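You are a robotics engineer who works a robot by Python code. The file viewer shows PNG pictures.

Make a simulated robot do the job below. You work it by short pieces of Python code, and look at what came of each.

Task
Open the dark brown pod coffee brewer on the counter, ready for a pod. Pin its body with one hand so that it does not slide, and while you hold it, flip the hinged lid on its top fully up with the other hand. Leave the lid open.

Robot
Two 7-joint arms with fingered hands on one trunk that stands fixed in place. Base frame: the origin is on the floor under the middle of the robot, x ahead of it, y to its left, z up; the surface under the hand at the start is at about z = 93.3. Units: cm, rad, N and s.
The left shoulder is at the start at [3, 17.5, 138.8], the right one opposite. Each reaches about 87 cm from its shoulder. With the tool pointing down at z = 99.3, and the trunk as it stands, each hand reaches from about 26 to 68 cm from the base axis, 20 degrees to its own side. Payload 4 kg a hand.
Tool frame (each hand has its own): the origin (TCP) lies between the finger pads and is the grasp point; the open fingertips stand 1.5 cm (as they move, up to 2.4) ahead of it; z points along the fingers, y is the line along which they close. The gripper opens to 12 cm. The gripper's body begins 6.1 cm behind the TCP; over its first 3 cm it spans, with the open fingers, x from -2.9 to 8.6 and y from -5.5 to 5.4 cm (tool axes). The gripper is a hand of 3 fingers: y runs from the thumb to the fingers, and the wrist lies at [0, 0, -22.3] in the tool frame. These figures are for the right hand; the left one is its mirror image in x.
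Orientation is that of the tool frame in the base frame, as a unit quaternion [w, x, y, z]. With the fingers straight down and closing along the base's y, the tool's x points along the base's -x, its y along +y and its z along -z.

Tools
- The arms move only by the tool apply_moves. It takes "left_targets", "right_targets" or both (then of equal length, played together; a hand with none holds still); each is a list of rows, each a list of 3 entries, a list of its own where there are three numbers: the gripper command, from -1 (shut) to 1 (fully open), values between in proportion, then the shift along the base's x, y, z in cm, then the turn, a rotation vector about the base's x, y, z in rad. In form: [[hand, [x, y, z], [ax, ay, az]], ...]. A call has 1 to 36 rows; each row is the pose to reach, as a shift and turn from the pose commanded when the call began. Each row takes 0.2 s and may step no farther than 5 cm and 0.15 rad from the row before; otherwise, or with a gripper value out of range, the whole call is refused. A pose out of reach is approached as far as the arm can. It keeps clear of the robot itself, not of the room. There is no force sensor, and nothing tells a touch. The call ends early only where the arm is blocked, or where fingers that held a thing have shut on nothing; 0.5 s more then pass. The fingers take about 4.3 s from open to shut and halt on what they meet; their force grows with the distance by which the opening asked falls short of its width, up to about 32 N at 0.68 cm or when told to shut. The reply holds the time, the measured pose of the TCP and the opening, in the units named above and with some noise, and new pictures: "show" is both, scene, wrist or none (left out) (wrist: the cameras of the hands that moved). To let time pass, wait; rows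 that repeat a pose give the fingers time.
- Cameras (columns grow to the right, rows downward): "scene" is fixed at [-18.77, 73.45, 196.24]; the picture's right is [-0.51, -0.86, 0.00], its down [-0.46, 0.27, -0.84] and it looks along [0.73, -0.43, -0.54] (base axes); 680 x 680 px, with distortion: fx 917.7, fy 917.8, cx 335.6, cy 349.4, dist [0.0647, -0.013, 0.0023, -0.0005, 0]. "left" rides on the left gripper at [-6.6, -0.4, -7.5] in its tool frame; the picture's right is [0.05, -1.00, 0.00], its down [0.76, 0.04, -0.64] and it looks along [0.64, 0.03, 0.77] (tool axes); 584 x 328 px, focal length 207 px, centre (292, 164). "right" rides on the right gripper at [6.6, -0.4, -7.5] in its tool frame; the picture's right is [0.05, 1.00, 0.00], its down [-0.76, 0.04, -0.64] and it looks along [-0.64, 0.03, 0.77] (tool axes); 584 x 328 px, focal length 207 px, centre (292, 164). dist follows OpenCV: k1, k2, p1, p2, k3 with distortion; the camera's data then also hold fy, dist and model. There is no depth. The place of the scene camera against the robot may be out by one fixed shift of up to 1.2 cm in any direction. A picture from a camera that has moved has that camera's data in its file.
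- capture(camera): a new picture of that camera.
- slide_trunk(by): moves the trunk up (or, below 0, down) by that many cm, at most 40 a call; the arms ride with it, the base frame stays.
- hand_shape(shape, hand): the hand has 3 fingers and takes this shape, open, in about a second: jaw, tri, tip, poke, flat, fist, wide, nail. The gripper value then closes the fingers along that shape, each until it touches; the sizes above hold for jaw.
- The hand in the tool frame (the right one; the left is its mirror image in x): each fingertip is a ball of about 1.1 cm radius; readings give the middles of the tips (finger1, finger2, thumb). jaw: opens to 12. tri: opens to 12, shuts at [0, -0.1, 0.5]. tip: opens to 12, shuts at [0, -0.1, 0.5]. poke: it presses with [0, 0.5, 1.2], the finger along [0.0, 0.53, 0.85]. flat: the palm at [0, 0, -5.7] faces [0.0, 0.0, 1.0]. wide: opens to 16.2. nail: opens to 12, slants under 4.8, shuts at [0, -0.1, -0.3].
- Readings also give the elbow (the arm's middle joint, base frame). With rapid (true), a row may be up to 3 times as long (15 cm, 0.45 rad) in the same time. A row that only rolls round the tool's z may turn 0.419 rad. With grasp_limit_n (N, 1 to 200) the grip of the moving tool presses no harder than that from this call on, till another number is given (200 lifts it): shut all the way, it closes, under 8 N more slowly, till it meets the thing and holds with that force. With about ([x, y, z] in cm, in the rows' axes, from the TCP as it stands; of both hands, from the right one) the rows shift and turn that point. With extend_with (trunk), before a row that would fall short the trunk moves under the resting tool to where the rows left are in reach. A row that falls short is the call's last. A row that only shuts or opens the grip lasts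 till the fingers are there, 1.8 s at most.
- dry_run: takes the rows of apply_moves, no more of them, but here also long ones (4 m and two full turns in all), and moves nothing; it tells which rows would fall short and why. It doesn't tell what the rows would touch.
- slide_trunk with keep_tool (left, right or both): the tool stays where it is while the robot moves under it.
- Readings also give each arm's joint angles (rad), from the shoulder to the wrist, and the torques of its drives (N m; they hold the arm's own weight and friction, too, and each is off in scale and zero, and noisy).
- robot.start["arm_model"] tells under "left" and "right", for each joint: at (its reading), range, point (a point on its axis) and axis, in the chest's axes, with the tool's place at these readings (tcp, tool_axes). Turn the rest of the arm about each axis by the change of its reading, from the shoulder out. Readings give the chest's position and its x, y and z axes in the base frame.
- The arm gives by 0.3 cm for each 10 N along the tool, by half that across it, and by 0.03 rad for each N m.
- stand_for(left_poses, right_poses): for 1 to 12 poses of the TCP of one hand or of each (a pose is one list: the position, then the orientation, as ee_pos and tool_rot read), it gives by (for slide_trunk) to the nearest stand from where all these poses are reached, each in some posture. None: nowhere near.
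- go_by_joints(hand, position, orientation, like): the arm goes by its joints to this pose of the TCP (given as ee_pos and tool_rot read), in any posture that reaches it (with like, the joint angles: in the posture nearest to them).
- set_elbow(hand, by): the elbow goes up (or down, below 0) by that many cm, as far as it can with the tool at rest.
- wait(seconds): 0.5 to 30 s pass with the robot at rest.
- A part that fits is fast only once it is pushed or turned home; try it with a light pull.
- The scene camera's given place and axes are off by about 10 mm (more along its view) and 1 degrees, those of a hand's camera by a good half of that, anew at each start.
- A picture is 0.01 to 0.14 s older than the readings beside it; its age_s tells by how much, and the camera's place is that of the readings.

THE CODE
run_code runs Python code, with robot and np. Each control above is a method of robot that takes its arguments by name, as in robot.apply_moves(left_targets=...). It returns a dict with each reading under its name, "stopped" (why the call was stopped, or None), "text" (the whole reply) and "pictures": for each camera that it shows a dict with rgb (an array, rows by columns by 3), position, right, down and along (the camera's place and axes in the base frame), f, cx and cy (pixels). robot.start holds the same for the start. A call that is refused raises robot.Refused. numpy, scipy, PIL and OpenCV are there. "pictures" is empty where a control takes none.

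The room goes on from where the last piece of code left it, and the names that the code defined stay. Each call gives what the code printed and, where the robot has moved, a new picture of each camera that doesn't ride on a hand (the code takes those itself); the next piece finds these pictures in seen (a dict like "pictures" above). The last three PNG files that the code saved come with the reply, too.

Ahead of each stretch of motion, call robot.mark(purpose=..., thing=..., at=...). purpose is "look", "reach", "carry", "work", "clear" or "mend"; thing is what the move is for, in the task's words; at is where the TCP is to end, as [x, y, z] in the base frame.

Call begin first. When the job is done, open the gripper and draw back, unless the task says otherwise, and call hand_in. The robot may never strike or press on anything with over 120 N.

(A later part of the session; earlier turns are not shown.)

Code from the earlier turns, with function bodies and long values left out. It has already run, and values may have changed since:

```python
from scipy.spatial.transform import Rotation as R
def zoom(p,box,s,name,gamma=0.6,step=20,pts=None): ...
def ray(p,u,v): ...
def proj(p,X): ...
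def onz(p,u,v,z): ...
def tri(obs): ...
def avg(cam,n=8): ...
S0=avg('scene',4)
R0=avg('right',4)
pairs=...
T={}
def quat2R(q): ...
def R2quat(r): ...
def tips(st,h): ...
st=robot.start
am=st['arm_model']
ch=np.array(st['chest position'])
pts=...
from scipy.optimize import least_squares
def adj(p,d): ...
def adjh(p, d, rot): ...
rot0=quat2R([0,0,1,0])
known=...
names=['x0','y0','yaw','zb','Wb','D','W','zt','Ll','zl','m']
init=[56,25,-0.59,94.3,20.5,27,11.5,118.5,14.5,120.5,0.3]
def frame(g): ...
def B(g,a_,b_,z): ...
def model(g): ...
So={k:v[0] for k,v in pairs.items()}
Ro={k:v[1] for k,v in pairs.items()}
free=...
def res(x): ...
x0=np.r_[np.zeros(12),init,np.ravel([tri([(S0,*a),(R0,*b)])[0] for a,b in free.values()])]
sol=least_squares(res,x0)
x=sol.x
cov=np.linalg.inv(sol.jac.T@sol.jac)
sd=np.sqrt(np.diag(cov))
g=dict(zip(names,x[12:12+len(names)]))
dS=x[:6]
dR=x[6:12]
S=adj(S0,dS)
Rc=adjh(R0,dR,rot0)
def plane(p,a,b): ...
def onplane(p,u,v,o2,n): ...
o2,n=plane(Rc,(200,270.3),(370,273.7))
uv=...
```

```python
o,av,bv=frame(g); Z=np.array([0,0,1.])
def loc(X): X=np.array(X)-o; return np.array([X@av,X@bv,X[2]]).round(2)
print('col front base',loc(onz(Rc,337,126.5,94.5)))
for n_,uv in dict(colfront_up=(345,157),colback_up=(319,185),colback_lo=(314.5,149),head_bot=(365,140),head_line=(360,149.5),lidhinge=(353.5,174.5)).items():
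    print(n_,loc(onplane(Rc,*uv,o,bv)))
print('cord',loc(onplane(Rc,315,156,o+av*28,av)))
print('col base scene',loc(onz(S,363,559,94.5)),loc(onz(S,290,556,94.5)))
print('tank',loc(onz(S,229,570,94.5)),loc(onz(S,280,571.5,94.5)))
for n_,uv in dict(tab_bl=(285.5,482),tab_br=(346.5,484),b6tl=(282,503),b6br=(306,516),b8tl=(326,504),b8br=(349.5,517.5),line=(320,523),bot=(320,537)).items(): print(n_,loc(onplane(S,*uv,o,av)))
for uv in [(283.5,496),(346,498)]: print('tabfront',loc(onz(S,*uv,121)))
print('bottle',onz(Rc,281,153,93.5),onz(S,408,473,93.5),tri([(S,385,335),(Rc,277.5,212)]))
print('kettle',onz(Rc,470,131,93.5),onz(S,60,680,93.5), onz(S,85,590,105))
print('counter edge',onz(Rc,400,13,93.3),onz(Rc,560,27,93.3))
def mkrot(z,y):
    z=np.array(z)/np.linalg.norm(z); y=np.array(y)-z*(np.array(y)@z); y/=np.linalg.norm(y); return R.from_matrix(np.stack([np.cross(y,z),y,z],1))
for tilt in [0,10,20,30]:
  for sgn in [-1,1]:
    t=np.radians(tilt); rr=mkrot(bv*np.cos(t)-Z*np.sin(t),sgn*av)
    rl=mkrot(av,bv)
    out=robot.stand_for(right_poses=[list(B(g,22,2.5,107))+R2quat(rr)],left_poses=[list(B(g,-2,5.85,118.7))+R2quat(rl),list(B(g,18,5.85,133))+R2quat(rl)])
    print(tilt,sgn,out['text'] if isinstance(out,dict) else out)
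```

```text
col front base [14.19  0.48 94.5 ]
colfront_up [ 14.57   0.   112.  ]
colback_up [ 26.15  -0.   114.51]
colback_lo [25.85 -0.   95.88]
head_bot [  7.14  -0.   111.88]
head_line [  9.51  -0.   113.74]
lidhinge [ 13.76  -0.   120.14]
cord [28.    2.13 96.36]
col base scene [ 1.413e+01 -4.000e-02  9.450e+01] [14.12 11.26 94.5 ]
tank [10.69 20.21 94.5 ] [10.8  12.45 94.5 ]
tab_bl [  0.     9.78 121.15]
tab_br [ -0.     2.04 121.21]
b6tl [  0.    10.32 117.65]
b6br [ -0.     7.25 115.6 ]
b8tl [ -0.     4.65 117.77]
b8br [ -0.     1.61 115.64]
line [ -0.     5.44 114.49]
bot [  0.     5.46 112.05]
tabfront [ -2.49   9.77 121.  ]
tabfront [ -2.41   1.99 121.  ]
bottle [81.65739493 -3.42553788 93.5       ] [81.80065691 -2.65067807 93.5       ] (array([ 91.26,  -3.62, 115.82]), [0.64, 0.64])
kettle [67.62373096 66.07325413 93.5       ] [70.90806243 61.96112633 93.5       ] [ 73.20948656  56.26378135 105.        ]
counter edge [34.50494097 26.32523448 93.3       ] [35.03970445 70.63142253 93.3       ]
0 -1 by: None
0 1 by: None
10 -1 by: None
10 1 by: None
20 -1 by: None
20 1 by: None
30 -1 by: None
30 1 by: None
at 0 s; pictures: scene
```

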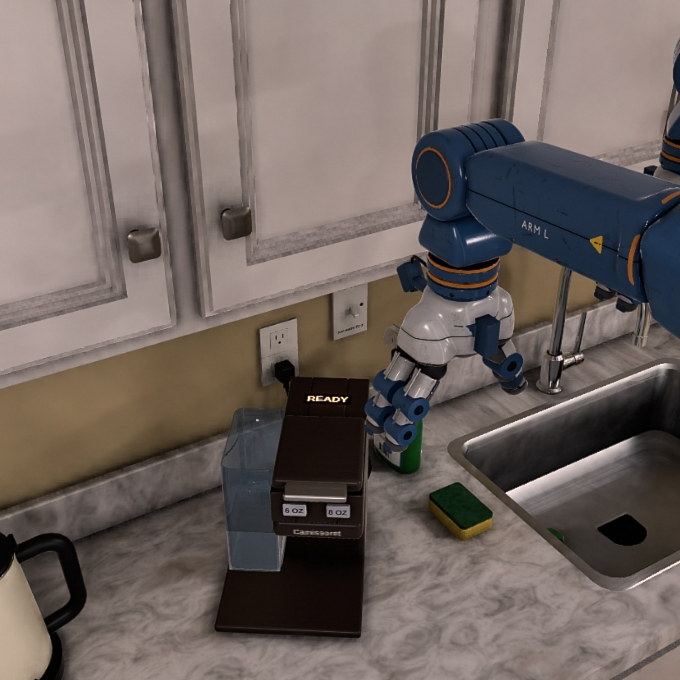

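```python
def fk(h,q,dz=0):
    m=am[h]; Rt=np.eye(3); t=np.zeros(3); P=[]
    for i in range(7):
        p=np.array(m['point'][i]); ax=np.array(m['axis'][i]); ax/=np.linalg.norm(ax)
        P.append(Rt@p+t)
        Ri=R.from_rotvec(ax*(q[i]-m['at'][i])).as_matrix()
        t=t+Rt@(p-Ri@p); Rt=Rt@Ri
    off=ch+[0,0,dz]
    return Rt@np.array(m['tcp'])+t+off,R.from_matrix(Rt@np.array(m['tool_axes']).T),np.array(P)+off
def ik(h,p,rot,q0,dz=0,w=0.3):
    rg=np.array(am[h]['range'])
    def f(q):
        a,b,_=fk(h,q,dz); return np.r_[a-p,30*(b*rot.inv()).as_rotvec(),w*(q-q0)]
    s=least_squares(f,np.clip(q0,rg[:,0]+1e-3,rg[:,1]-1e-3),bounds=(rg[:,0],rg[:,1]))
    return s.x,np.linalg.norm(s.fun[:6])
qL0=np.array(st['left_joint angles']);qR0=np.array(st['right_joint angles'])
for dz in [-10,-20,-28]:
  for tilt in [0,15,30]:
    for sgn in [-1,1]:
        t=np.radians(tilt); rr=mkrot(bv*np.cos(t)-Z*np.sin(t),sgn*av)
        q,e=ik('right',B(g,20.2,3,106),rr,qR0,dz); print(dz,tilt,sgn,q.round(2),round(e,2),fk('right',q,dz)[2][3].round(0))
  for pp in [B(g,-6,5.85,118.7),B(g,-2,5.85,118.7),B(g,18,5.85,133)]:
    q,e=ik('left',pp,mkrot(av,bv),qL0,dz); print('  L',dz,q.round(2),round(e,2),fk('left',q,dz)[2][3].round(0))
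for tilt in [0,15,30]:
  for sgn in [-1,1]:
    t=np.radians(tilt); rr=mkrot(bv*np.cos(t)-Z*np.sin(t),sgn*av)
    print(tilt,sgn,robot.stand_for(right_poses=[list(B(g,20.2,3,106))+R2quat(rr)])['text'])
for pp in [B(g,-2,5.85,118.7),B(g,18,5.85,133)]:
    print(robot.stand_for(left_poses=[list(pp)+R2quat(mkrot(av,bv))])['text'])
```

```text
-10 0 -1 [-0.13  1.85 -0.26  0.31 -1.16 -0.85 -0.72] 0.15 [ 34. -10. 118.]
-10 0 1 [ 0.03  1.92  0.96  0.27  0.65  0.68 -0.63] 0.12 [ 34. -11. 117.]
-10 15 -1 [-0.19  1.62 -0.17  0.61 -1.44 -0.67 -0.62] 0.04 [ 36. -10. 126.]
-10 15 1 [ 0.07  1.7   0.72  0.6   0.6   0.42 -0.39] 0.01 [ 36. -15. 122.]
-10 30 -1 [-0.31  1.61 -0.49  0.54 -1.66 -0.66 -0.1 ] 0.07 [ 35.  -8. 128.]
-10 30 1 [-0.1   1.6   0.35  0.53  0.41  0.47  0.16] 0.02 [ 36. -12. 126.]
  L -10 [ 0.72  0.69 -0.01  1.87  1.69  1.26 -1.27] 0.02 [ 21.  40. 145.]
  L -10 [ 0.63  0.73 -0.02  1.81  1.76  1.22 -1.26] 0.02 [ 23.  39. 145.]
  L -10 [ 0.41  0.8   0.33  1.34 -1.45 -0.65  2.23] 0.02 [ 27.  34. 145.]
-20 0 -1 [-0.12  1.46  0.08  0.81 -1.33 -0.76 -0.93] 0.02 [ 36. -14. 120.]
-20 0 1 [ 0.19  1.64  0.98  0.81  0.76  0.4  -0.73] 0.01 [ 36. -19. 114.]
-20 15 -1 [-0.22  1.36 -0.07  0.85 -1.55 -0.6  -0.58] 0.03 [ 36. -12. 125.]
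-20 15 1 [ 0.06  1.44  0.65  0.85  0.66  0.33 -0.28] 0.01 [ 36. -18. 120.]
-20 30 -1 [ 0.    1.45  0.81  0.7  -0.47  0.49 -2.42] 0.02 [ 36. -15. 121.]
-20 30 1 [-0.17  1.36  0.23  0.7   0.47  0.49  0.29] 0.01 [ 36. -13. 124.]
  L -20 [ 0.61  0.45 -0.07  1.92  1.69  1.22 -1.07] 0.02 [ 17.  37. 142.]
  L -20 [ 0.53  0.5  -0.06  1.86  1.75  1.16 -1.07] 0.02 [ 19.  36. 141.]
  L -20 [ 0.77  1.07  1.41  1.24 -0.47  0.26  0.69] 0.01 [ 27.  40. 127.]
-28 0 -1 [-0.13  1.29  0.14  0.93 -1.39 -0.68 -0.87] 0.02 [ 36. -15. 118.]
-28 0 1 [ 0.18  1.49  1.    0.92  0.72  0.31 -0.59] 0.02 [ 36. -20. 111.]
-28 15 -1 [-0.29  1.22 -0.13  0.89 -1.63 -0.6  -0.4 ] 0.03 [ 34. -12. 122.]
-28 15 1 [-0.02  1.27  0.53  0.89  0.69  0.36 -0.12] 0.01 [ 36. -17. 118.]
-28 30 -1 [-0.07  1.33  0.73  0.66 -0.38  0.59 -2.35] 0.02 [ 36. -15. 118.]
-28 30 1 [-0.23  1.25  0.17  0.66  0.4   0.59  0.46] 0.02 [ 35. -12. 120.]
  L -28 [ 0.54  0.28 -0.08  1.89  1.64  1.16 -0.86] 0.02 [ 14.  35. 138.]
  L -28 [ 0.49  0.34 -0.04  1.83  1.68  1.08 -0.87] 0.02 [ 16.  34. 137.]
  L -28 [ 0.64  0.9   1.28  1.07 -0.23  0.37  0.65] 0.01 [ 26.  37. 125.]
0 -1 by: -30.0
0 1 by: -30.0
15 -1 by: -30.0
15 1 by: -30.0
30 -1 by: None
30 1 by: None
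by: 0.0
by: 0.0
at 0 s; pictures: scene
```

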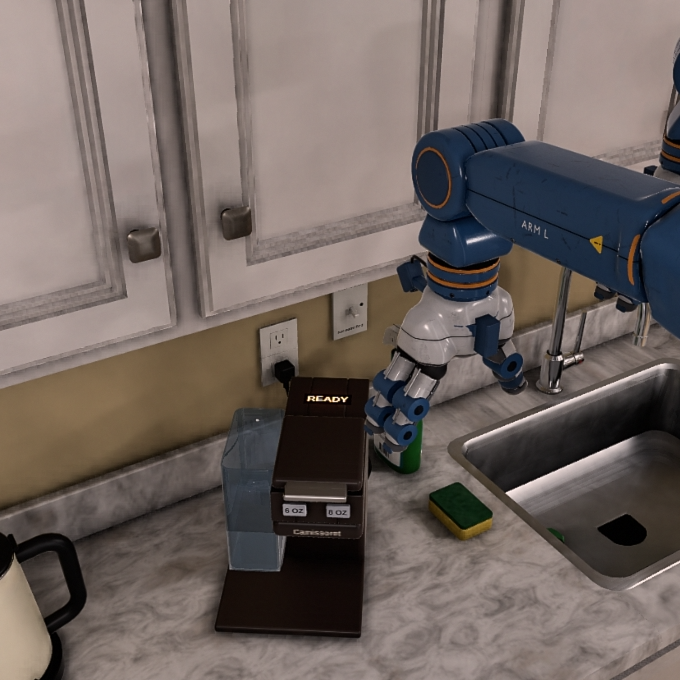

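```python
robot.mark(purpose='reach',thing='body of the pod coffee brewer',at=B(g,20.2,3,106).round(1).tolist())
st=robot.slide_trunk(by=-23); print(st['text'])
S1=avg('scene',3);R1=avg('right',3)
Sa=adj(S1,dS);Ra=adjh(R1,dR,quat2R(st['right_tool_rot']))
zoom(Sa,(340,250,680,680),3,'a.png',pts=proj(Sa,np.vstack([tips(st,'left'),tips(st,'right')])))
zoom(Ra,(200,60,584,328),3,'b.png',pts=proj(Ra,np.array(list(model(g).values()))))
```

```text
time: 3.4
left_ee_pos: [33.97, 29.11, 126.15]
left_tool_rot: [0.0, -0.001, 1.0, 0.0]
left_gripper_width: 11.96
left_shape: jaw
left_fingertips: [[-1.5, 7.12, 0.51], [1.52, 7.11, 0.55], [-0.04, -7.15, 0.31]]
left_joint angles: [0.099, -0.106, 0.098, 1.754, -0.34, 1.497, 1.595]
left_joint torques: [-1.52, -5.12, 2.66, -5.54, -0.05, -0.06, -0.03]
left_elbow: [3.21, 28.75, 147.42]
right_ee_pos: [37.74, -2.0, 129.08]
right_tool_rot: [0.0, 0.0, 1.0, 0.0]
right_gripper_width: 12.01
right_shape: jaw
right_fingertips: [[1.49, 7.03, 0.54], [-1.52, 6.95, 0.49], [0.06, -7.17, 0.31]]
right_joint angles: [-0.522, 0.298, 0.173, 1.48, -0.318, 1.597, -0.848]
right_joint torques: [-2.99, -9.33, 2.67, -5.14, -0.03, -0.05, 0.05]
right_elbow: [14.3, -21.43, 147.2]
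trunk travel left (down, up): [-21.9, 32.1]
chest position: [0.02, 0.09, 115.78]
chest axes: [[1.0, 0.0, -0.0002], [0.0, 1.0, 0.0], [0.0002, 0.0, 1.0]]
at 3 s; pictures: scene, a.png, b.png
```

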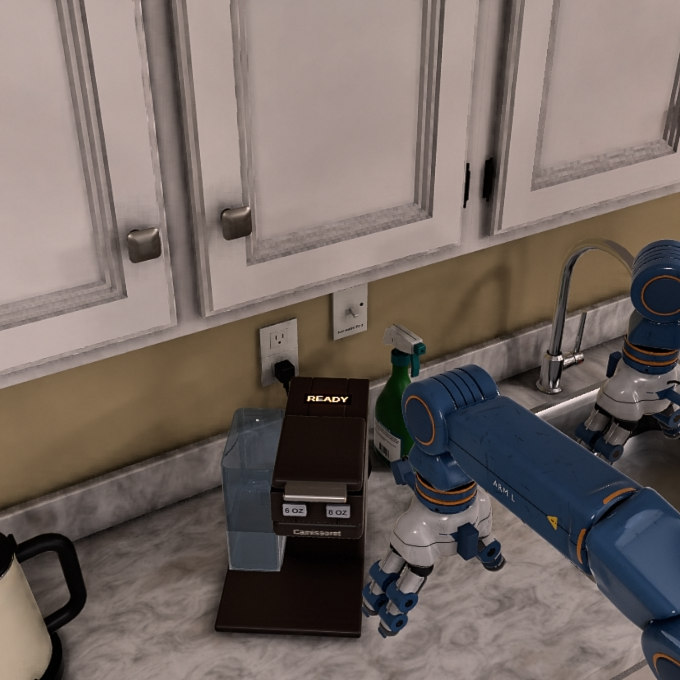

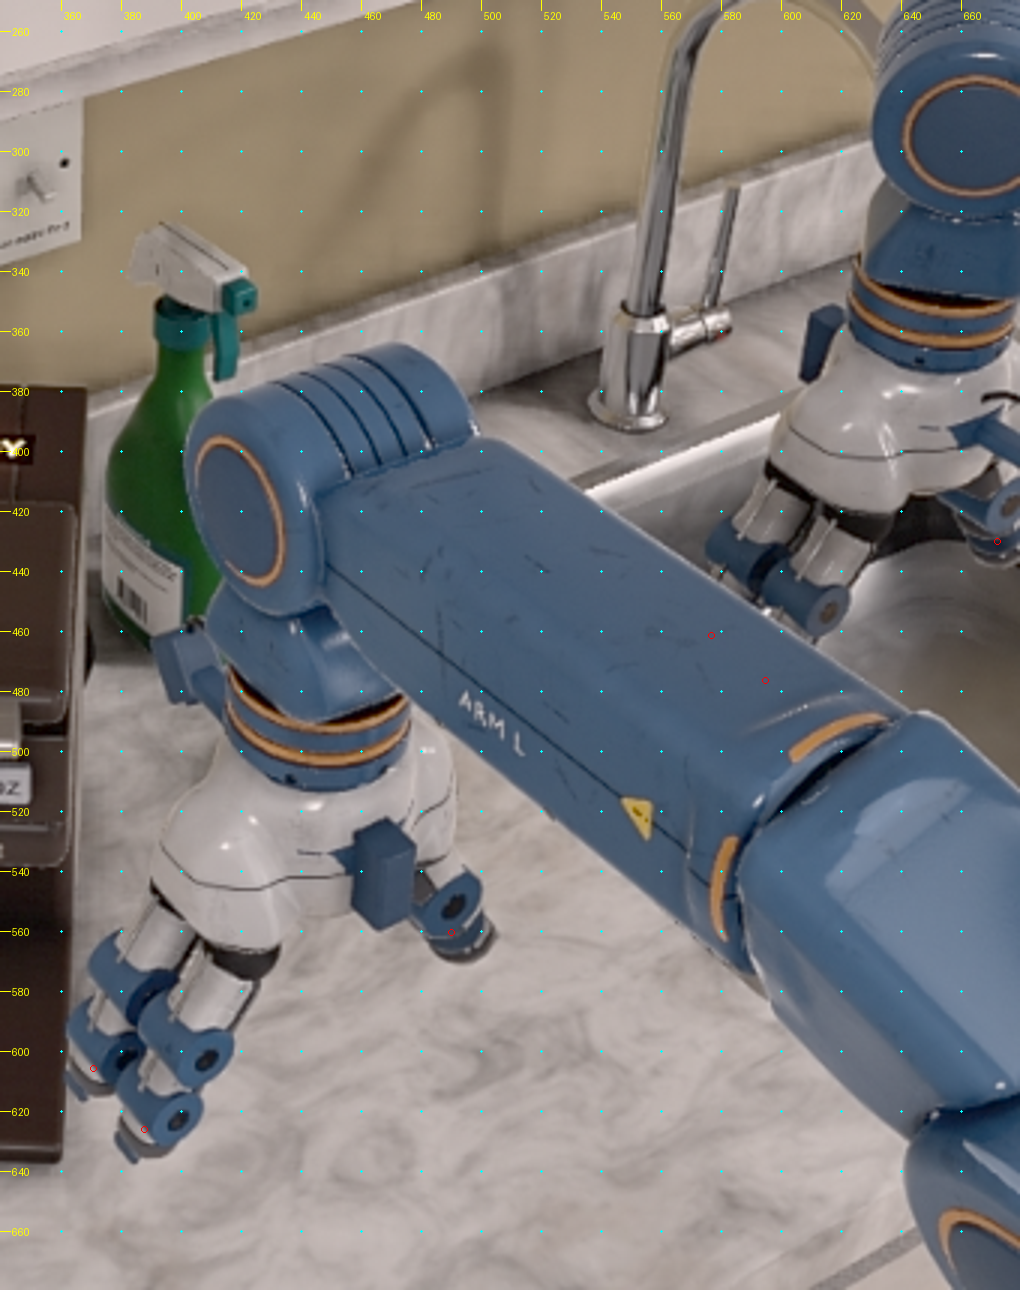

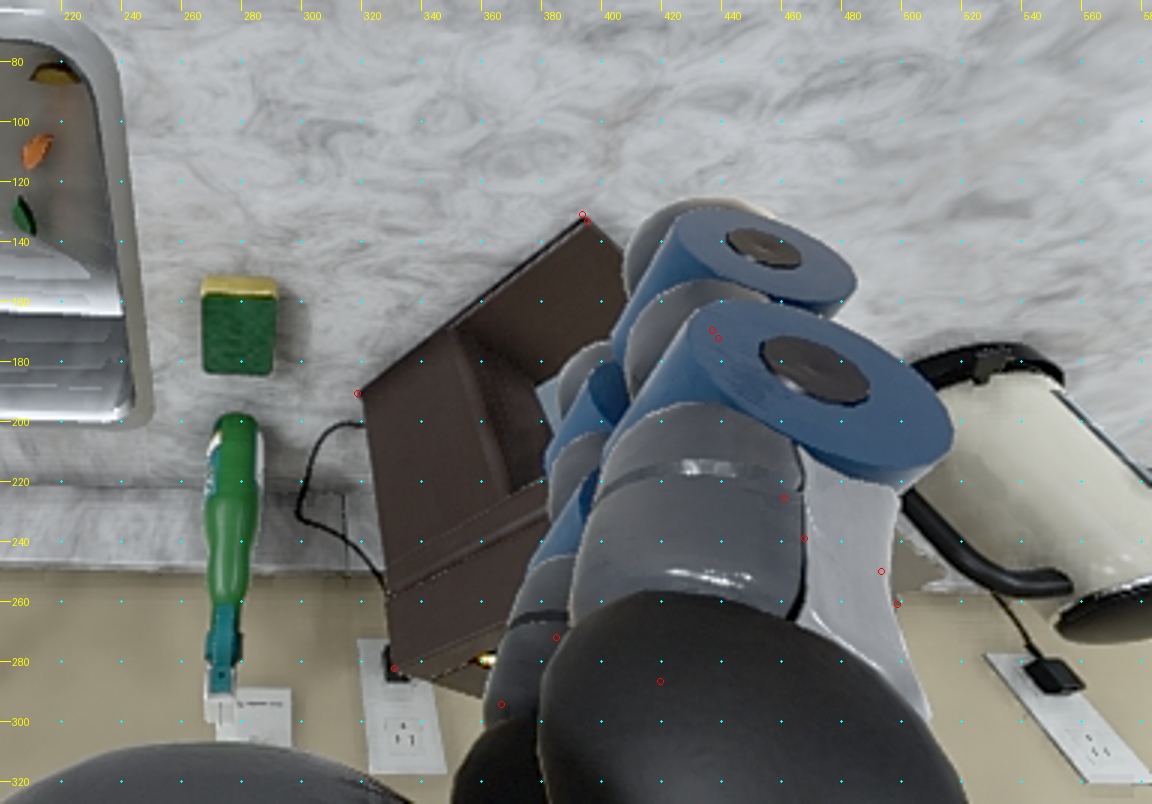

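```python
rotR=quat2R(st['right_tool_rot']); pR=np.array(st['right_ee_pos'])
for uv,xx in [((471,183),2.9),((455,143),2.8),((110,195),1.5)]:
    X=onplane(Ra,*uv,pR+rotR.apply([xx,0,0]),rotR.apply([1,0,0])); print('joint',rotR.inv().apply(X-pR).round(2))
print('nozzle',tri([(Sa,421,348),(Ra,273,288)]))
for n_,uv in dict(f1=(353,172),f2=(369,222),b1=(321,197),b2=(327.5,250)).items(): print(n_,loc(onplane(Ra,*uv,o+bv*0.3,bv)))
def cur(st,h): return np.array(st[h+'_ee_pos']),quat2R(st[h+'_tool_rot'])
def rows(p0,r0,poses,grip):
    gs=grip if hasattr(grip,'__len__') else [grip]*len(poses)
    return [[float(gg),(p-p0).tolist(),(r*r0.inv()).as_rotvec().tolist()] for (p,r),gg in zip(poses,gs)]
def ease(n):
    v=np.minimum(np.minimum(np.arange(1,n+1),np.arange(n,0,-1))/4.,1); return np.cumsum(v)/v.sum()
def path(p0,r0,p1,r1,n,via=None):
    rv=(r1*r0.inv()).as_rotvec(); via=(p0+p1)/2 if via is None else via
    return [((1-s)**2*p0+2*s*(1-s)*via+s*s*p1,R.from_rotvec(rv*s)*r0) for s in ease(n)]
t=np.radians(12); zR=bv*np.cos(t)-Z*np.sin(t); rR=mkrot(zR,av)
gR=B(g,20.2,1.5,106); preR=gR-zR*5.5
rL=mkrot(av,bv); preL=B(g,-10,5.35,118.6)
pL,rotL=cur(st,'left')
PR=path(pR,rotR,preR,rR,22,via=preR-zR*12+[0,0,3]); PL=path(pL,rotL,preL,rL,22,via=preL-av*6)
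for h,PP in [('right',PR),('left',PL)]:
    q=np.array(st[h+'_joint angles'])
    for i,(p,r) in enumerate(PP):
        q,e=ik(h,p,r,q,-23); J=fk(h,q,-23)[2]
        if i%3==0: print(h,p.round(0),q.round(2),round(e,2),J[3].round(0),J[5].round(0))
print(robot.dry_run(right_targets=rows(pR,rotR,PR+[(gR,rR)]*4,1),left_targets=rows(pL,rotL,PL+[(B(g,-2.5,5.35,118.6),rL),(B(g,3,5.35,130),rL),(B(g,12,5.35,133),rL),(B(g,18,5.35,132),rL)],1))['text'])
```

```text
joint [ 2.9   4.95 -3.56]
joint [ 2.8   5.87 -1.47]
joint [ 1.5  -5.27 -3.26]
nozzle (array([ 80.86,  -3.21, 119.68]), [0.09, 0.09])
f1 [13.78  0.3  96.01]
f2 [ 13.93   0.3  111.36]
b1 [26.22  0.3  96.24]
b2 [ 26.53   0.3  112.36]
right [ 38.  -2. 129.] [-0.51  0.31  0.17  1.48 -0.3   1.58 -0.85] 0.0 [ 14. -21. 147.] [ 39.  -2. 151.]
right [ 44.  -1. 125.] [-0.38  0.44  0.12  1.37 -0.15  1.48 -0.81] 0.0 [ 19. -21. 145.] [ 46.  -6. 147.]
right [ 51.  -0. 120.] [-0.23  0.61  0.1   1.23  0.07  1.37 -0.73] 0.0 [ 24. -21. 141.] [ 53. -10. 140.]
right [ 57.   1. 117.] [-0.11  0.77  0.13  1.12  0.28  1.24 -0.63] 0.0 [ 29. -22. 137.] [ 58. -13. 134.]
right [ 62.   3. 113.] [-0.02  0.9   0.17  1.09  0.49  1.06 -0.53] 0.0 [ 31. -23. 133.] [ 60. -15. 126.]
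right [ 66.   5. 110.] [ 0.06  0.99  0.27  1.14  0.72  0.81 -0.5 ] 0.0 [ 33. -23. 130.] [ 61. -14. 120.]
right [ 69.   8. 108.] [ 0.16  1.1   0.47  1.23  1.    0.49 -0.61] 0.0 [ 34. -25. 126.] [ 59. -11. 114.]
right [ 70.   9. 107.] [ 0.24  1.21  0.68  1.27  1.17  0.29 -0.79] 0.0 [ 35. -26. 123.] [ 58.  -9. 112.]
left [ 34.  29. 126.] [ 0.1  -0.11  0.09  1.77 -0.34  1.47  1.58] 0.0 [  3.  29. 147.] [ 34.  29. 148.]
left [ 37.  31. 124.] [ 0.13 -0.14  0.01  1.83 -0.26  1.23  1.41] 0.0 [  2.  29. 147.] [ 33.  33. 146.]
left [ 40.  33. 122.] [ 0.15 -0.15 -0.13  1.91 -0.07  0.93  1.1 ] 0.0 [  1.  29. 147.] [ 31.  37. 142.]
left [ 43.  34. 121.] [ 0.11 -0.13 -0.32  1.98  0.32  0.71  0.61] 0.0 [  2.  30. 147.] [ 30.  40. 138.]
left [ 46.  35. 120.] [ 0.11 -0.04 -0.48  2.02  0.91  0.71 -0.07] 0.0 [  5.  31. 147.] [ 29.  43. 133.]
left [ 48.  35. 119.] [ 0.2   0.11 -0.52  2.03  1.36  0.94 -0.59] 0.0 [  9.  32. 146.] [ 30.  45. 127.]
left [ 50.  34. 119.] [ 0.31  0.28 -0.49  2.    1.6   1.24 -0.89] 0.0 [ 14.  33. 143.] [ 31.  46. 121.]
left [ 51.  34. 119.] [ 0.35  0.36 -0.46  1.97  1.68  1.38 -0.99] 0.0 [ 16.  34. 142.] [ 32.  47. 119.]
every row is in reach
left fingertips at the last pose, as now bent (base frame): [[78.2, 23.7, 133.5], [78.2, 23.7, 130.5], [70.0, 12.0, 131.9]]
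right fingertips at the last pose, as now bent (base frame): [[79.7, 10.4, 107.3], [79.3, 9.9, 104.4], [67.7, 18.1, 105.9]]
at 3 s; pictures: scene
```

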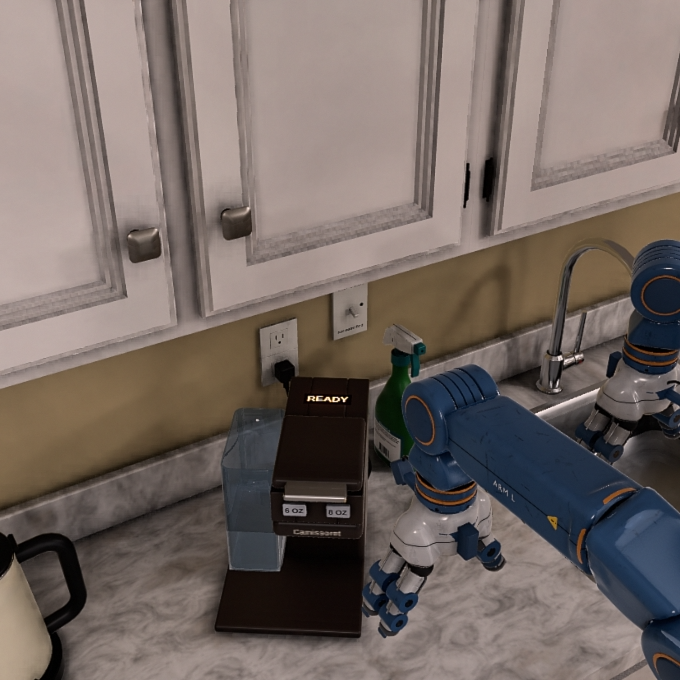

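```python
for uv in [(304.5,393.5),(351.5,394.5),(303,403),(351,404)]: print('ready',loc(onz(S,*uv,119.6)))
az=np.radians(48); hd=np.array([np.cos(az),np.sin(az),0]); t=np.radians(40)
zR=hd*np.cos(t)-Z*np.sin(t); rR=mkrot(zR,Z)
tipR=np.array([0,7.0,0.52])
pinR=B(g,23.6,3.3,119.55+1.1)-rR.apply(tipR); preR=pinR+Z*2.0
print(pinR,loc(pinR),'thumb',loc(pinR+rR.apply([0,-7.2,0.3])),'cam',loc(pinR+rR.apply([8.6,0,-6.1])),'wrist',pinR+rR.apply([0,0,-22.3]))
rL=mkrot(av,Z); tipL=np.array([0,0.9,0.8])
def Lp(a_,z_,r=None,b_=5.9): r=rL if r is None else r; return (B(g,a_,b_,z_)-r.apply(tipL),r)
preL=Lp(-7,118.7)[0]
PR=path(pR,rotR,preR,rR,24,via=preR-hd*12+[0,0,3]); PL=path(pL,rotL,preL,rL,24,via=preL-av*8)
arc=[Lp(-2,118.7)]+[Lp(14-15*np.cos(th),120+15*np.sin(th)) for th in np.radians(np.arange(0,101,10))]
for h,PP in [('right',PR+[(pinR,rR)]),('left',PL+arc)]:
    q=np.array(st[h+'_joint angles'])
    for i,(p,r) in enumerate(PP):
        q,e=ik(h,p,r,q,-23); J=fk(h,q,-23)[2]
        if i%3==0 or i>23: print(h,p.round(0),q.round(2),round(e,2),J[3].round(0),J[5].round(0),loc(p+r.apply(tipR)) if h=='right' else '')
print(robot.dry_run(right_targets=rows(pR,rotR,PR+[(pinR,rR)]*12,1),left_targets=rows(pL,rotL,PL+arc,-1))['text'])
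```

```text
ready [ 22.01   9.3  119.6 ]
ready [ 22.16   2.33 119.6 ]
ready [ 19.57   9.3  119.6 ]
ready [ 19.73   2.3  119.6 ]
[ 73.9709096    9.63881811 115.62193846] [ 22.96  -1.56 115.62] thumb [ 22.39  -5.92 109.91] cam [ 13.83  -5.07 119.54] wrist [ 62.54029124  -3.05616968 129.95610215]
right [ 38.  -2. 129.] [-0.51  0.31  0.17  1.48 -0.32  1.58 -0.85] 0.0 [ 14. -21. 147.] [ 38.  -2. 151.] [ -3.69 -25.45 128.43]
right [ 44.  -1. 127.] [-0.45  0.41  0.14  1.37 -0.29  1.48 -0.87] 0.0 [ 18. -20. 146.] [ 43.  -3. 149.] [  1.11 -21.35 127.33]
right [ 51.  -0. 125.] [-0.38  0.54  0.13  1.21 -0.24  1.37 -0.88] 0.0 [ 22. -19. 144.] [ 49.  -5. 147.] [  6.84 -16.25 126.07]
right [ 57.   1. 123.] [-0.32  0.68  0.13  1.05 -0.19  1.27 -0.86] 0.0 [ 25. -18. 141.] [ 53.  -6. 144.] [ 11.79 -11.58 125.04]
right [ 63.   3. 121.] [-0.28  0.81  0.14  0.9  -0.13  1.18 -0.83] 0.0 [ 28. -17. 138.] [ 57.  -6. 141.] [ 15.93  -7.34 124.21]
right [ 67.   5. 120.] [-0.26  0.93  0.15  0.76 -0.09  1.09 -0.79] 0.0 [ 31. -16. 135.] [ 60.  -6. 138.] [ 19.27  -3.53 123.55]
right [ 71.   7. 119.] [-0.25  1.04  0.17  0.65 -0.05  0.97 -0.73] 0.0 [ 32. -14. 132.] [ 62.  -5. 135.] [ 21.76  -0.14 123.06]
right [ 73.   9. 118.] [-0.26  1.12  0.18  0.59 -0.01  0.84 -0.67] 0.0 [ 33. -13. 130.] [ 62.  -4. 133.] [ 23.31   2.61 122.72]
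right [ 74.  10. 116.] [-0.24  1.13  0.19  0.66 -0.    0.74 -0.67] 0.0 [ 33. -14. 129.] [ 63.  -3. 130.] [ 23.6    3.3  120.65]
left [ 34.  29. 126.] [ 0.1  -0.11  0.1   1.77 -0.35  1.47  1.58] 0.0 [  3.  29. 147.] [ 34.  29. 148.] 
left [ 37.  31. 124.] [ 0.1  -0.15  0.07  1.88 -0.44  1.21  1.42] 0.0 [  1.  29. 147.] [ 32.  29. 146.] 
left [ 40.  33. 122.] [ 0.1  -0.21 -0.    2.04 -0.53  0.83  1.22] 0.0 [ -0.  29. 147.] [ 30.  30. 142.] 
left [ 43.  34. 121.] [ 0.07 -0.23 -0.14  2.18 -0.57  0.42  0.95] 0.0 [ -1.  29. 147.] [ 28.  32. 137.] 
left [ 46.  35. 120.] [-0.42 -0.23 -0.72  2.26 -0.54  0.04  0.56] 0.01 [ -0.  33. 145.] [ 27.  35. 132.] 
left [ 48.  35. 119.] [-1.08 -0.41 -1.4   2.26 -0.84 -0.16  0.39] 0.0 [  0.  40. 140.] [ 28.  38. 127.] 
left [ 51.  34. 118.] [-1.33 -0.89 -1.5   2.15 -1.2  -0.02  0.16] 0.01 [  0.  49. 127.] [ 30.  42. 122.] 
left [ 52.  34. 118.] [-1.51 -1.47 -1.28  1.99 -1.09  0.44 -0.51] 0.0 [  4.  50. 109.] [ 33.  45. 119.] 
left [ 57.  30. 118.] [-1.66 -1.42 -1.38  1.87 -0.92  0.36 -0.74] 0.0 [  9.  50. 110.] [ 39.  43. 118.] 
left [ 58.  30. 119.] [-1.69 -1.38 -1.39  1.85 -0.92  0.35 -0.71] 0.0 [ 10.  50. 112.] [ 39.  42. 119.] 
left [ 58.  30. 122.] [-1.71 -1.32 -1.36  1.84 -0.9   0.35 -0.67] 0.0 [ 11.  50. 114.] [ 40.  42. 122.] 
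left [ 59.  29. 124.] [-1.73 -1.26 -1.35  1.81 -0.88  0.35 -0.63] 0.0 [ 12.  50. 116.] [ 40.  42. 124.] 
left [ 59.  29. 127.] [-1.78 -1.21 -1.34  1.77 -0.87  0.35 -0.59] 0.0 [ 13.  50. 118.] [ 41.  41. 127.] 
left [ 61.  28. 129.] [-1.83 -1.16 -1.35  1.72 -0.86  0.35 -0.56] 0.0 [ 14.  49. 119.] [ 42.  40. 129.] 
left [ 62.  27. 131.] [-1.9  -1.11 -1.37  1.66 -0.86  0.35 -0.53] 0.0 [ 16.  48. 121.] [ 44.  39. 131.] 
left [ 64.  26. 132.] [-1.97 -1.08 -1.4   1.59 -0.86  0.35 -0.51] 0.0 [ 18.  47. 122.] [ 46.  38. 132.] 
left [ 66.  24. 133.] [-2.06 -1.07 -1.43  1.51 -0.86  0.35 -0.5 ] 0.0 [ 20.  46. 123.] [ 48.  37. 133.] 
left [ 68.  23. 134.] [-2.15 -1.06 -1.47  1.43 -0.87  0.36 -0.5 ] 0.0 [ 22.  44. 124.] [ 50.  35. 134.] 
left [ 70.  21. 134.] [-2.24 -1.07 -1.51  1.34 -0.88  0.37 -0.51] 0.0 [ 24.  42. 124.] [ 52.  34. 134.] 
left [ 72.  20. 134.] [-2.25 -1.05 -1.57  1.36 -0.83  0.29 -0.52] 1.91 [ 24.  42. 124.] [ 52.  33. 133.] 
every row is in reach
left fingertips at the last pose, as now bent (base frame): [[71.8, 18.3, 140.9], [73.5, 20.8, 140.9], [72.6, 19.7, 126.6]]
right fingertips at the last pose, as now bent (base frame): [[76.2, 14.3, 120.6], [78.4, 12.3, 120.6], [71.1, 6.4, 109.9]]
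at 3 s; pictures: scene
```

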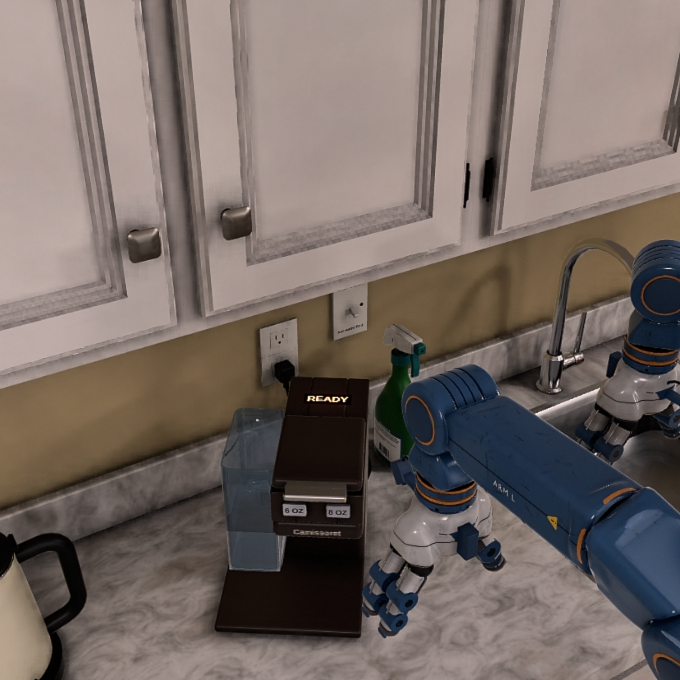

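```python
qL=np.array(st['left_joint angles'])
qT,e=ik('left',preL,rL,np.array([0.6,0.4,-0.07,1.95,1.7,1.2,0.5]),-23,w=0.05); print(qT.round(2),e)
ss=ease(24)
PL0=path(pL,rotL,preL,rL,24,via=preL-av*8)
rq=[fk('left',qL+(qT-qL)*s,-23)[1] for s in ss]
PL=[(p,R.from_rotvec((r2*r.inv()).as_rotvec()*0.7)*r) for (p,r),r2 in zip(PL0,rq)]; PL[-1]=(preL,rL)
print([round((PL[i+1][1]*PL[i][1].inv()).magnitude(),3) for i in range(23)])
q=qL
for i,(p,r) in enumerate(PL+arc):
    q,e=ik('left',p,r,q,-23); J=fk('left',q,-23)[2]
    if i%2==0 : print(p.round(0),q.round(2),round(e,2),J[3].round(0),J[5].round(0))
print(robot.dry_run(right_targets=rows(pR,rotR,PR+[(pinR,rR)]*12,1),left_targets=rows(pL,rotL,PL+arc,-1))['text'])
```

```text
[ 0.58  0.38 -0.14  1.93  1.66  1.26 -2.58] 0.0004564201989339984
[0.077, 0.114, 0.152, 0.152, 0.152, 0.153, 0.154, 0.155, 0.155, 0.156, 0.155, 0.154, 0.152, 0.15, 0.147, 0.144, 0.141, 0.138, 0.135, 0.133, 0.099, 0.065, 0.033]
[ 34.  29. 126.] [ 0.1  -0.1   0.09  1.75 -0.33  1.49  1.55] 0.0 [  3.  29. 147.] [ 34.  30. 148.]
[ 36.  30. 125.] [ 0.13 -0.06  0.03  1.71 -0.26  1.45  1.29] 0.0 [  5.  29. 147.] [ 35.  32. 147.]
[ 38.  32. 124.] [ 0.19  0.01 -0.03  1.65 -0.11  1.41  0.87] 0.0 [  7.  30. 147.] [ 37.  37. 145.]
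[ 40.  33. 122.] [ 0.28  0.07 -0.08  1.61  0.07  1.37  0.45] 0.0 [  8.  31. 146.] [ 37.  41. 143.]
[ 42.  34. 121.] [ 0.37  0.12 -0.1   1.59  0.28  1.34  0.04] 0.0 [ 10.  32. 145.] [ 37.  45. 140.]
[ 44.  34. 120.] [ 0.48  0.18 -0.1   1.59  0.5   1.32 -0.37] 0.0 [ 11.  33. 144.] [ 37.  48. 136.]
[ 46.  35. 120.] [ 0.58  0.23 -0.07  1.62  0.72  1.3  -0.77] 0.0 [ 12.  34. 143.] [ 36.  50. 132.]
[ 47.  35. 119.] [ 0.67  0.28 -0.04  1.67  0.93  1.28 -1.17] 0.0 [ 13.  36. 142.] [ 36.  51. 128.]
[ 49.  35. 118.] [ 0.73  0.32  0.01  1.73  1.13  1.26 -1.55] 0.0 [ 13.  37. 141.] [ 35.  51. 124.]
[ 51.  34. 118.] [ 0.77  0.36  0.05  1.8   1.31  1.24 -1.93] 0.0 [ 14.  38. 140.] [ 35.  50. 121.]
[ 52.  34. 118.] [ 0.78  0.38  0.09  1.87  1.48  1.21 -2.31] 0.0 [ 14.  38. 140.] [ 35.  48. 119.]
[ 53.  33. 118.] [ 0.78  0.38  0.11  1.92  1.59  1.18 -2.54] 0.0 [ 14.  38. 140.] [ 35.  46. 118.]
[ 57.  30. 118.] [ 0.7   0.44  0.15  1.87  1.68  1.08 -2.6 ] 0.0 [ 17.  38. 139.] [ 39.  43. 118.]
[ 58.  30. 122.] [ 0.66  0.38  0.17  1.84  1.67  1.03 -2.5 ] 0.0 [ 16.  36. 140.] [ 40.  42. 122.]
[ 59.  29. 127.] [ 0.61  0.33  0.19  1.77  1.63  0.95 -2.36] 0.0 [ 15.  35. 142.] [ 41.  41. 127.]
[ 62.  27. 131.] [ 0.53  0.33  0.21  1.66  1.59  0.85 -2.24] 0.0 [ 16.  34. 142.] [ 44.  39. 131.]
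[ 66.  24. 133.] [ 0.43  0.4   0.23  1.51  1.54  0.75 -2.13] 0.0 [ 18.  33. 141.] [ 48.  37. 133.]
[ 70.  21. 134.] [ 0.33  0.51  0.23  1.34  1.48  0.66 -2.05] 0.0 [ 21.  32. 140.] [ 52.  34. 134.]
every row is in reach
left fingertips at the last pose, as now bent (base frame): [[71.8, 18.3, 140.9], [73.5, 20.8, 140.9], [72.6, 19.7, 126.6]]
right fingertips at the last pose, as now bent (base frame): [[76.2, 14.3, 120.6], [78.4, 12.3, 120.6], [71.1, 6.4, 109.9]]
at 3 s; pictures: scene
```

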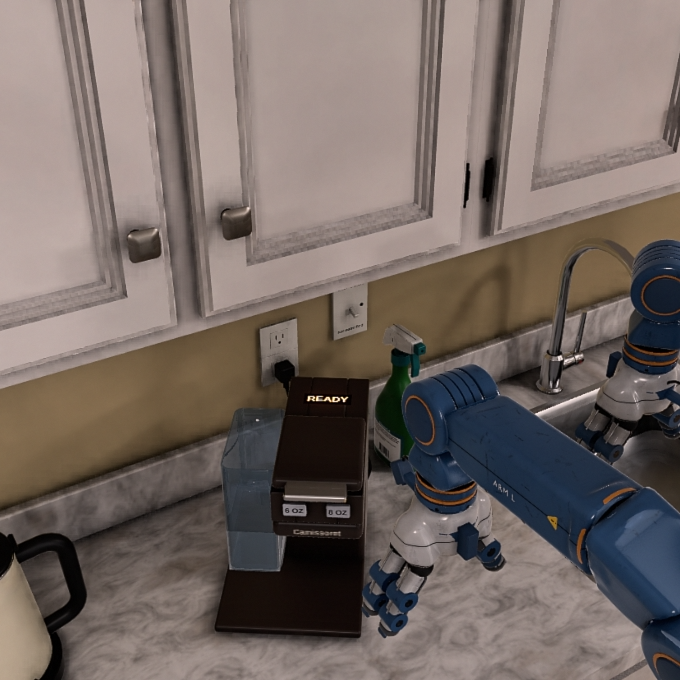

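```python
N=26; ss=ease(N)
PL0=path(pL,rotL,preL,rL,N,via=preL-av*8)
rq=[fk('left',qL+(qT-qL)*s,-23)[1] for s in ss]
PL=[(p,R.from_rotvec((r2*r.inv()).as_rotvec()*0.6)*r) for (p,r),r2 in zip(PL0,rq)]; PL[-1]=(preL,rL)
PR=path(pR,rotR,preR,rR,N,via=preR-hd*12+[0,0,-2])
W=np.array([p+r.apply([0,0,-22.3]) for p,r in PR]); cl=np.hypot(65-W[:,0],np.maximum(143.3-W[:,2],0)).min()
tl=np.array([loc(p+r.apply(tipR)) for p,r in PR]); print(cl,tl[-9:])
assert cl>9.5 and tl[tl[:,1]>-3][:,2].min()>121.8
robot.mark(purpose='reach',thing='body of the brewer (right hand) and tab of its lid (left hand)',at=preR.round(1).tolist())
st=robot.apply_moves(right_targets=rows(pR,rotR,PR,1),left_targets=rows(pL,rotL,PL,np.maximum(1-np.arange(1,N+1)/11,-1)))
print(st['text'])
S2=avg('scene',3);R2=avg('right',3);L2=avg('left',3); st2=st
Sa=adj(S2,dS);Ra=adjh(R2,dR,quat2R(st['right_tool_rot']))
MP=np.array(list(model(g).values())+[B(g,-2.45,2,121),B(g,-2.45,9.8,121)])
zoom(Ra,(0,0,584,328),2,'b.png',pts=proj(Ra,MP[[2,3]]),step=40)
zoom(L2,(0,0,584,328),2,'c.png',pts=proj(L2,MP),step=40)
```

```text
8.760284290763291 [[ 19.8   -2.86 121.42]
 [ 20.6   -1.81 121.47]
 [ 21.32  -0.79 121.57]
 [ 21.97   0.18 121.72]
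 [ 22.53   1.12 121.93]
 [ 23.02   2.02 122.18]
 [ 23.33   2.67 122.4 ]
 [ 23.52   3.09 122.56]
 [ 23.6    3.3  122.65]]
Traceback (most recent call last):
  File "code12", line 9, in <module>
    assert cl>9.5 and tl[tl[:,1]>-3][:,2].min()>121.8
           ^^^^^^^^^^^^^^^^^^^^^^^^^^^^^^^^^^^^^^^^^^
AssertionError
at 3 s; pictures: none, as the robot has not moved
```

```python
t0=pR+rotR.apply(tipR); t1=preR+rR.apply(tipR); via=t1-hd*13+Z*0.5
rv=(rR*rotR.inv()).as_rotvec()
PR=[]
for s in ss:
    r=R.from_rotvec(rv*(1-(1-s)**2))*rotR
    PR.append(((1-s)**2*t0+2*s*(1-s)*via+s*s*t1-r.apply(tipR),r))
W=np.array([p+r.apply([0,0,-22.3]) for p,r in PR]); cl=np.hypot(65-W[:,0],np.maximum(143.3-W[:,2],0)).min()
tl=np.array([loc(p+r.apply(tipR)) for p,r in PR]); print(cl,tl[:,2].min())
assert cl>9.5 and tl[tl[:,1]>-3][:,2].min()>121.8
robot.mark(purpose='reach',thing='body of the brewer (right hand) and tab of its lid (left hand)',at=preR.round(1).tolist())
st=robot.apply_moves(right_targets=rows(pR,rotR,PR,1),left_targets=rows(pL,rotL,PL,np.maximum(1-np.arange(1,N+1)/11,-1)))
print(st['text'])
S2=avg('scene',3);R2=avg('right',3);L2=avg('left',3); st2=st
Sa=adj(S2,dS);Ra=adjh(R2,dR,quat2R(st['right_tool_rot']))
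MP=np.array(list(model(g).values())+[B(g,-2.45,2,121),B(g,-2.45,9.8,121)])
zoom(Ra,(0,0,584,328),2,'b.png',pts=proj(Ra,MP[[2,3]]),step=40)
zoom(L2,(0,0,584,328),2,'c.png',pts=proj(L2,MP),step=40)
```

```text
11.607505570457608 122.65
time: 9.1
left_ee_pos: [52.94, 33.14, 117.62]
left_tool_rot: [0.625, 0.627, 0.33, 0.329]
left_gripper_width: 0.01
left_shape: jaw
left_fingertips: [[-1.8, 0.33, 0.3], [1.75, 0.24, 0.4], [0.01, -0.13, -0.22]]
left_joint angles: [0.668, 0.38, -0.024, 1.93, 1.637, 1.22, -2.583]
left_joint torques: [-2.59, -12.58, 2.74, -4.11, 0.57, 0.84, 0.04]
left_elbow: [15.42, 36.84, 140.3]
right_ee_pos: [73.89, 9.74, 117.45]
right_tool_rot: [0.152, 0.325, 0.846, 0.395]
right_gripper_width: 12.01
right_shape: jaw
right_fingertips: [[1.49, 7.03, 0.54], [-1.52, 6.95, 0.49], [0.06, -7.17, 0.31]]
right_joint angles: [-0.278, 1.126, 0.12, 0.595, 0.061, 0.794, -0.675]
right_joint torques: [-6.55, -19.92, 2.79, -5.76, 0.47, -0.76, 0.03]
right_elbow: [33.53, -12.62, 129.35]
left joints allow a turn about the tool's z of: [0.349, -5.585]
right joints allow a turn about the tool's z of: [3.84, -2.443]
trunk travel left (down, up): [-21.9, 32.1]
chest position: [0.04, 0.1, 115.77]
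chest axes: [[1.0, 0.0, -0.0004], [0.0, 1.0, -0.0001], [0.0004, 0.0001, 1.0]]
at 9 s; pictures: scene, b.png, c.png
```

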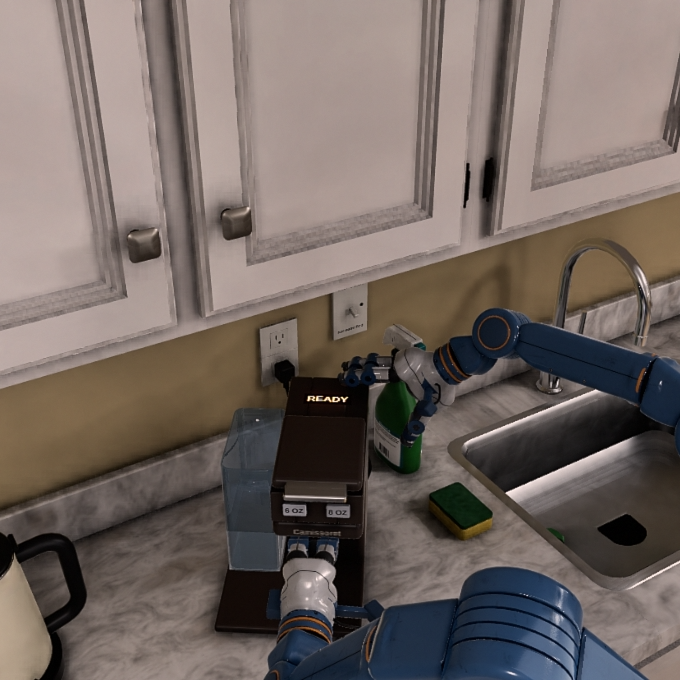

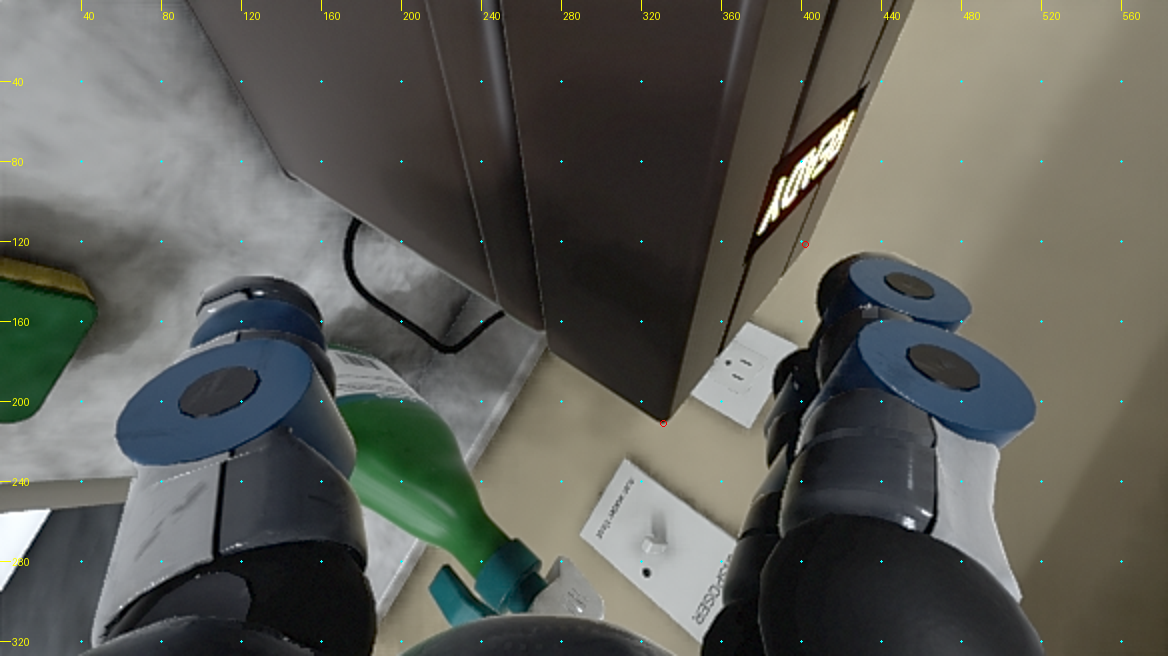

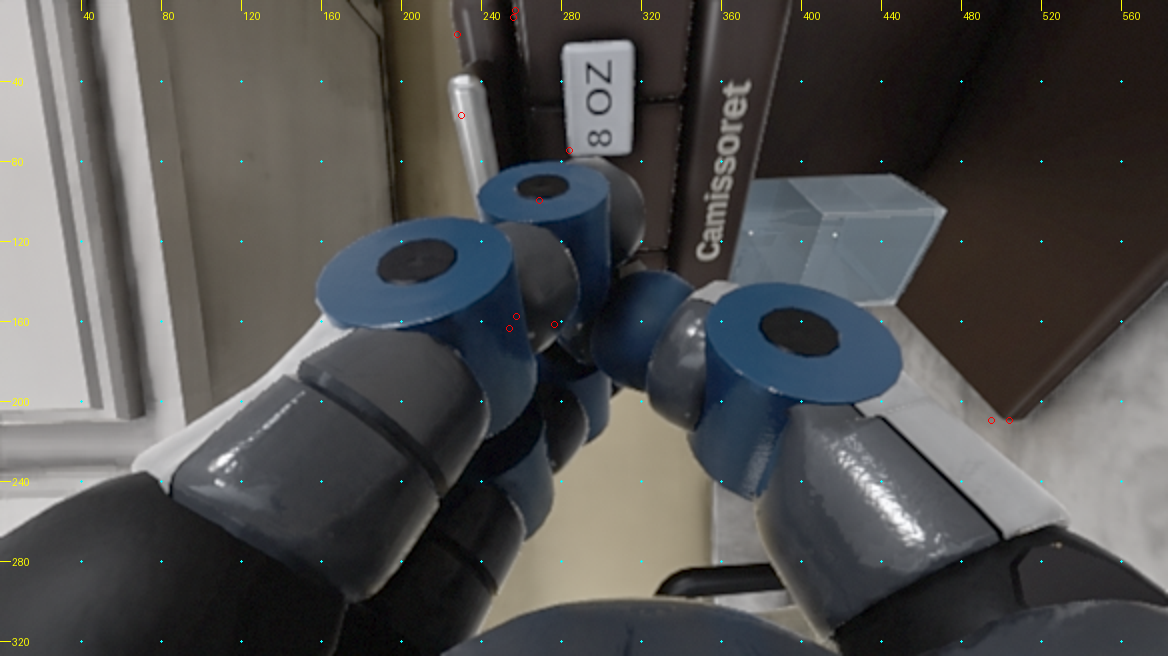

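```python
zoom(L2,(200,0,420,150),5,'a.png',pts=proj(L2,MP),step=10)
zoom(L2,(360,60,560,240),5,'b.png',pts=proj(L2,MP),step=10)
zoom(Sa,(250,340,450,620),4,'c.png',pts=proj(Sa,np.vstack([tips(st,'left'),tips(st,'right'),MP])),step=20)
print(proj(L2,MP).round(0),list(model(g)))
print(loc(L2['position']))
```

```text
[[711. -24.]
 [495. 210.]
 [278.  -3.]
 [284.  75.]
 [257.   5.]
 [269. 100.]
 [228.  17.]
 [258. 158.]
 [256.   8.]
 [277. 162.]
 [731. -25.]
 [504. 210.]
 [448. -15.]
 [230.  57.]
 [254. 164.]] ['base_fr', 'base_fl', 'top_br', 'top_bl', 'lid_br', 'lid_bl', 'lid_fr', 'lid_fl', 'body_fr_top', 'body_fl_top', 'foot_fr', 'foot_fl', 'foot_br']
[-15.22  -0.69 117.39]
at 9 s; pictures: a.png, b.png, c.png
```

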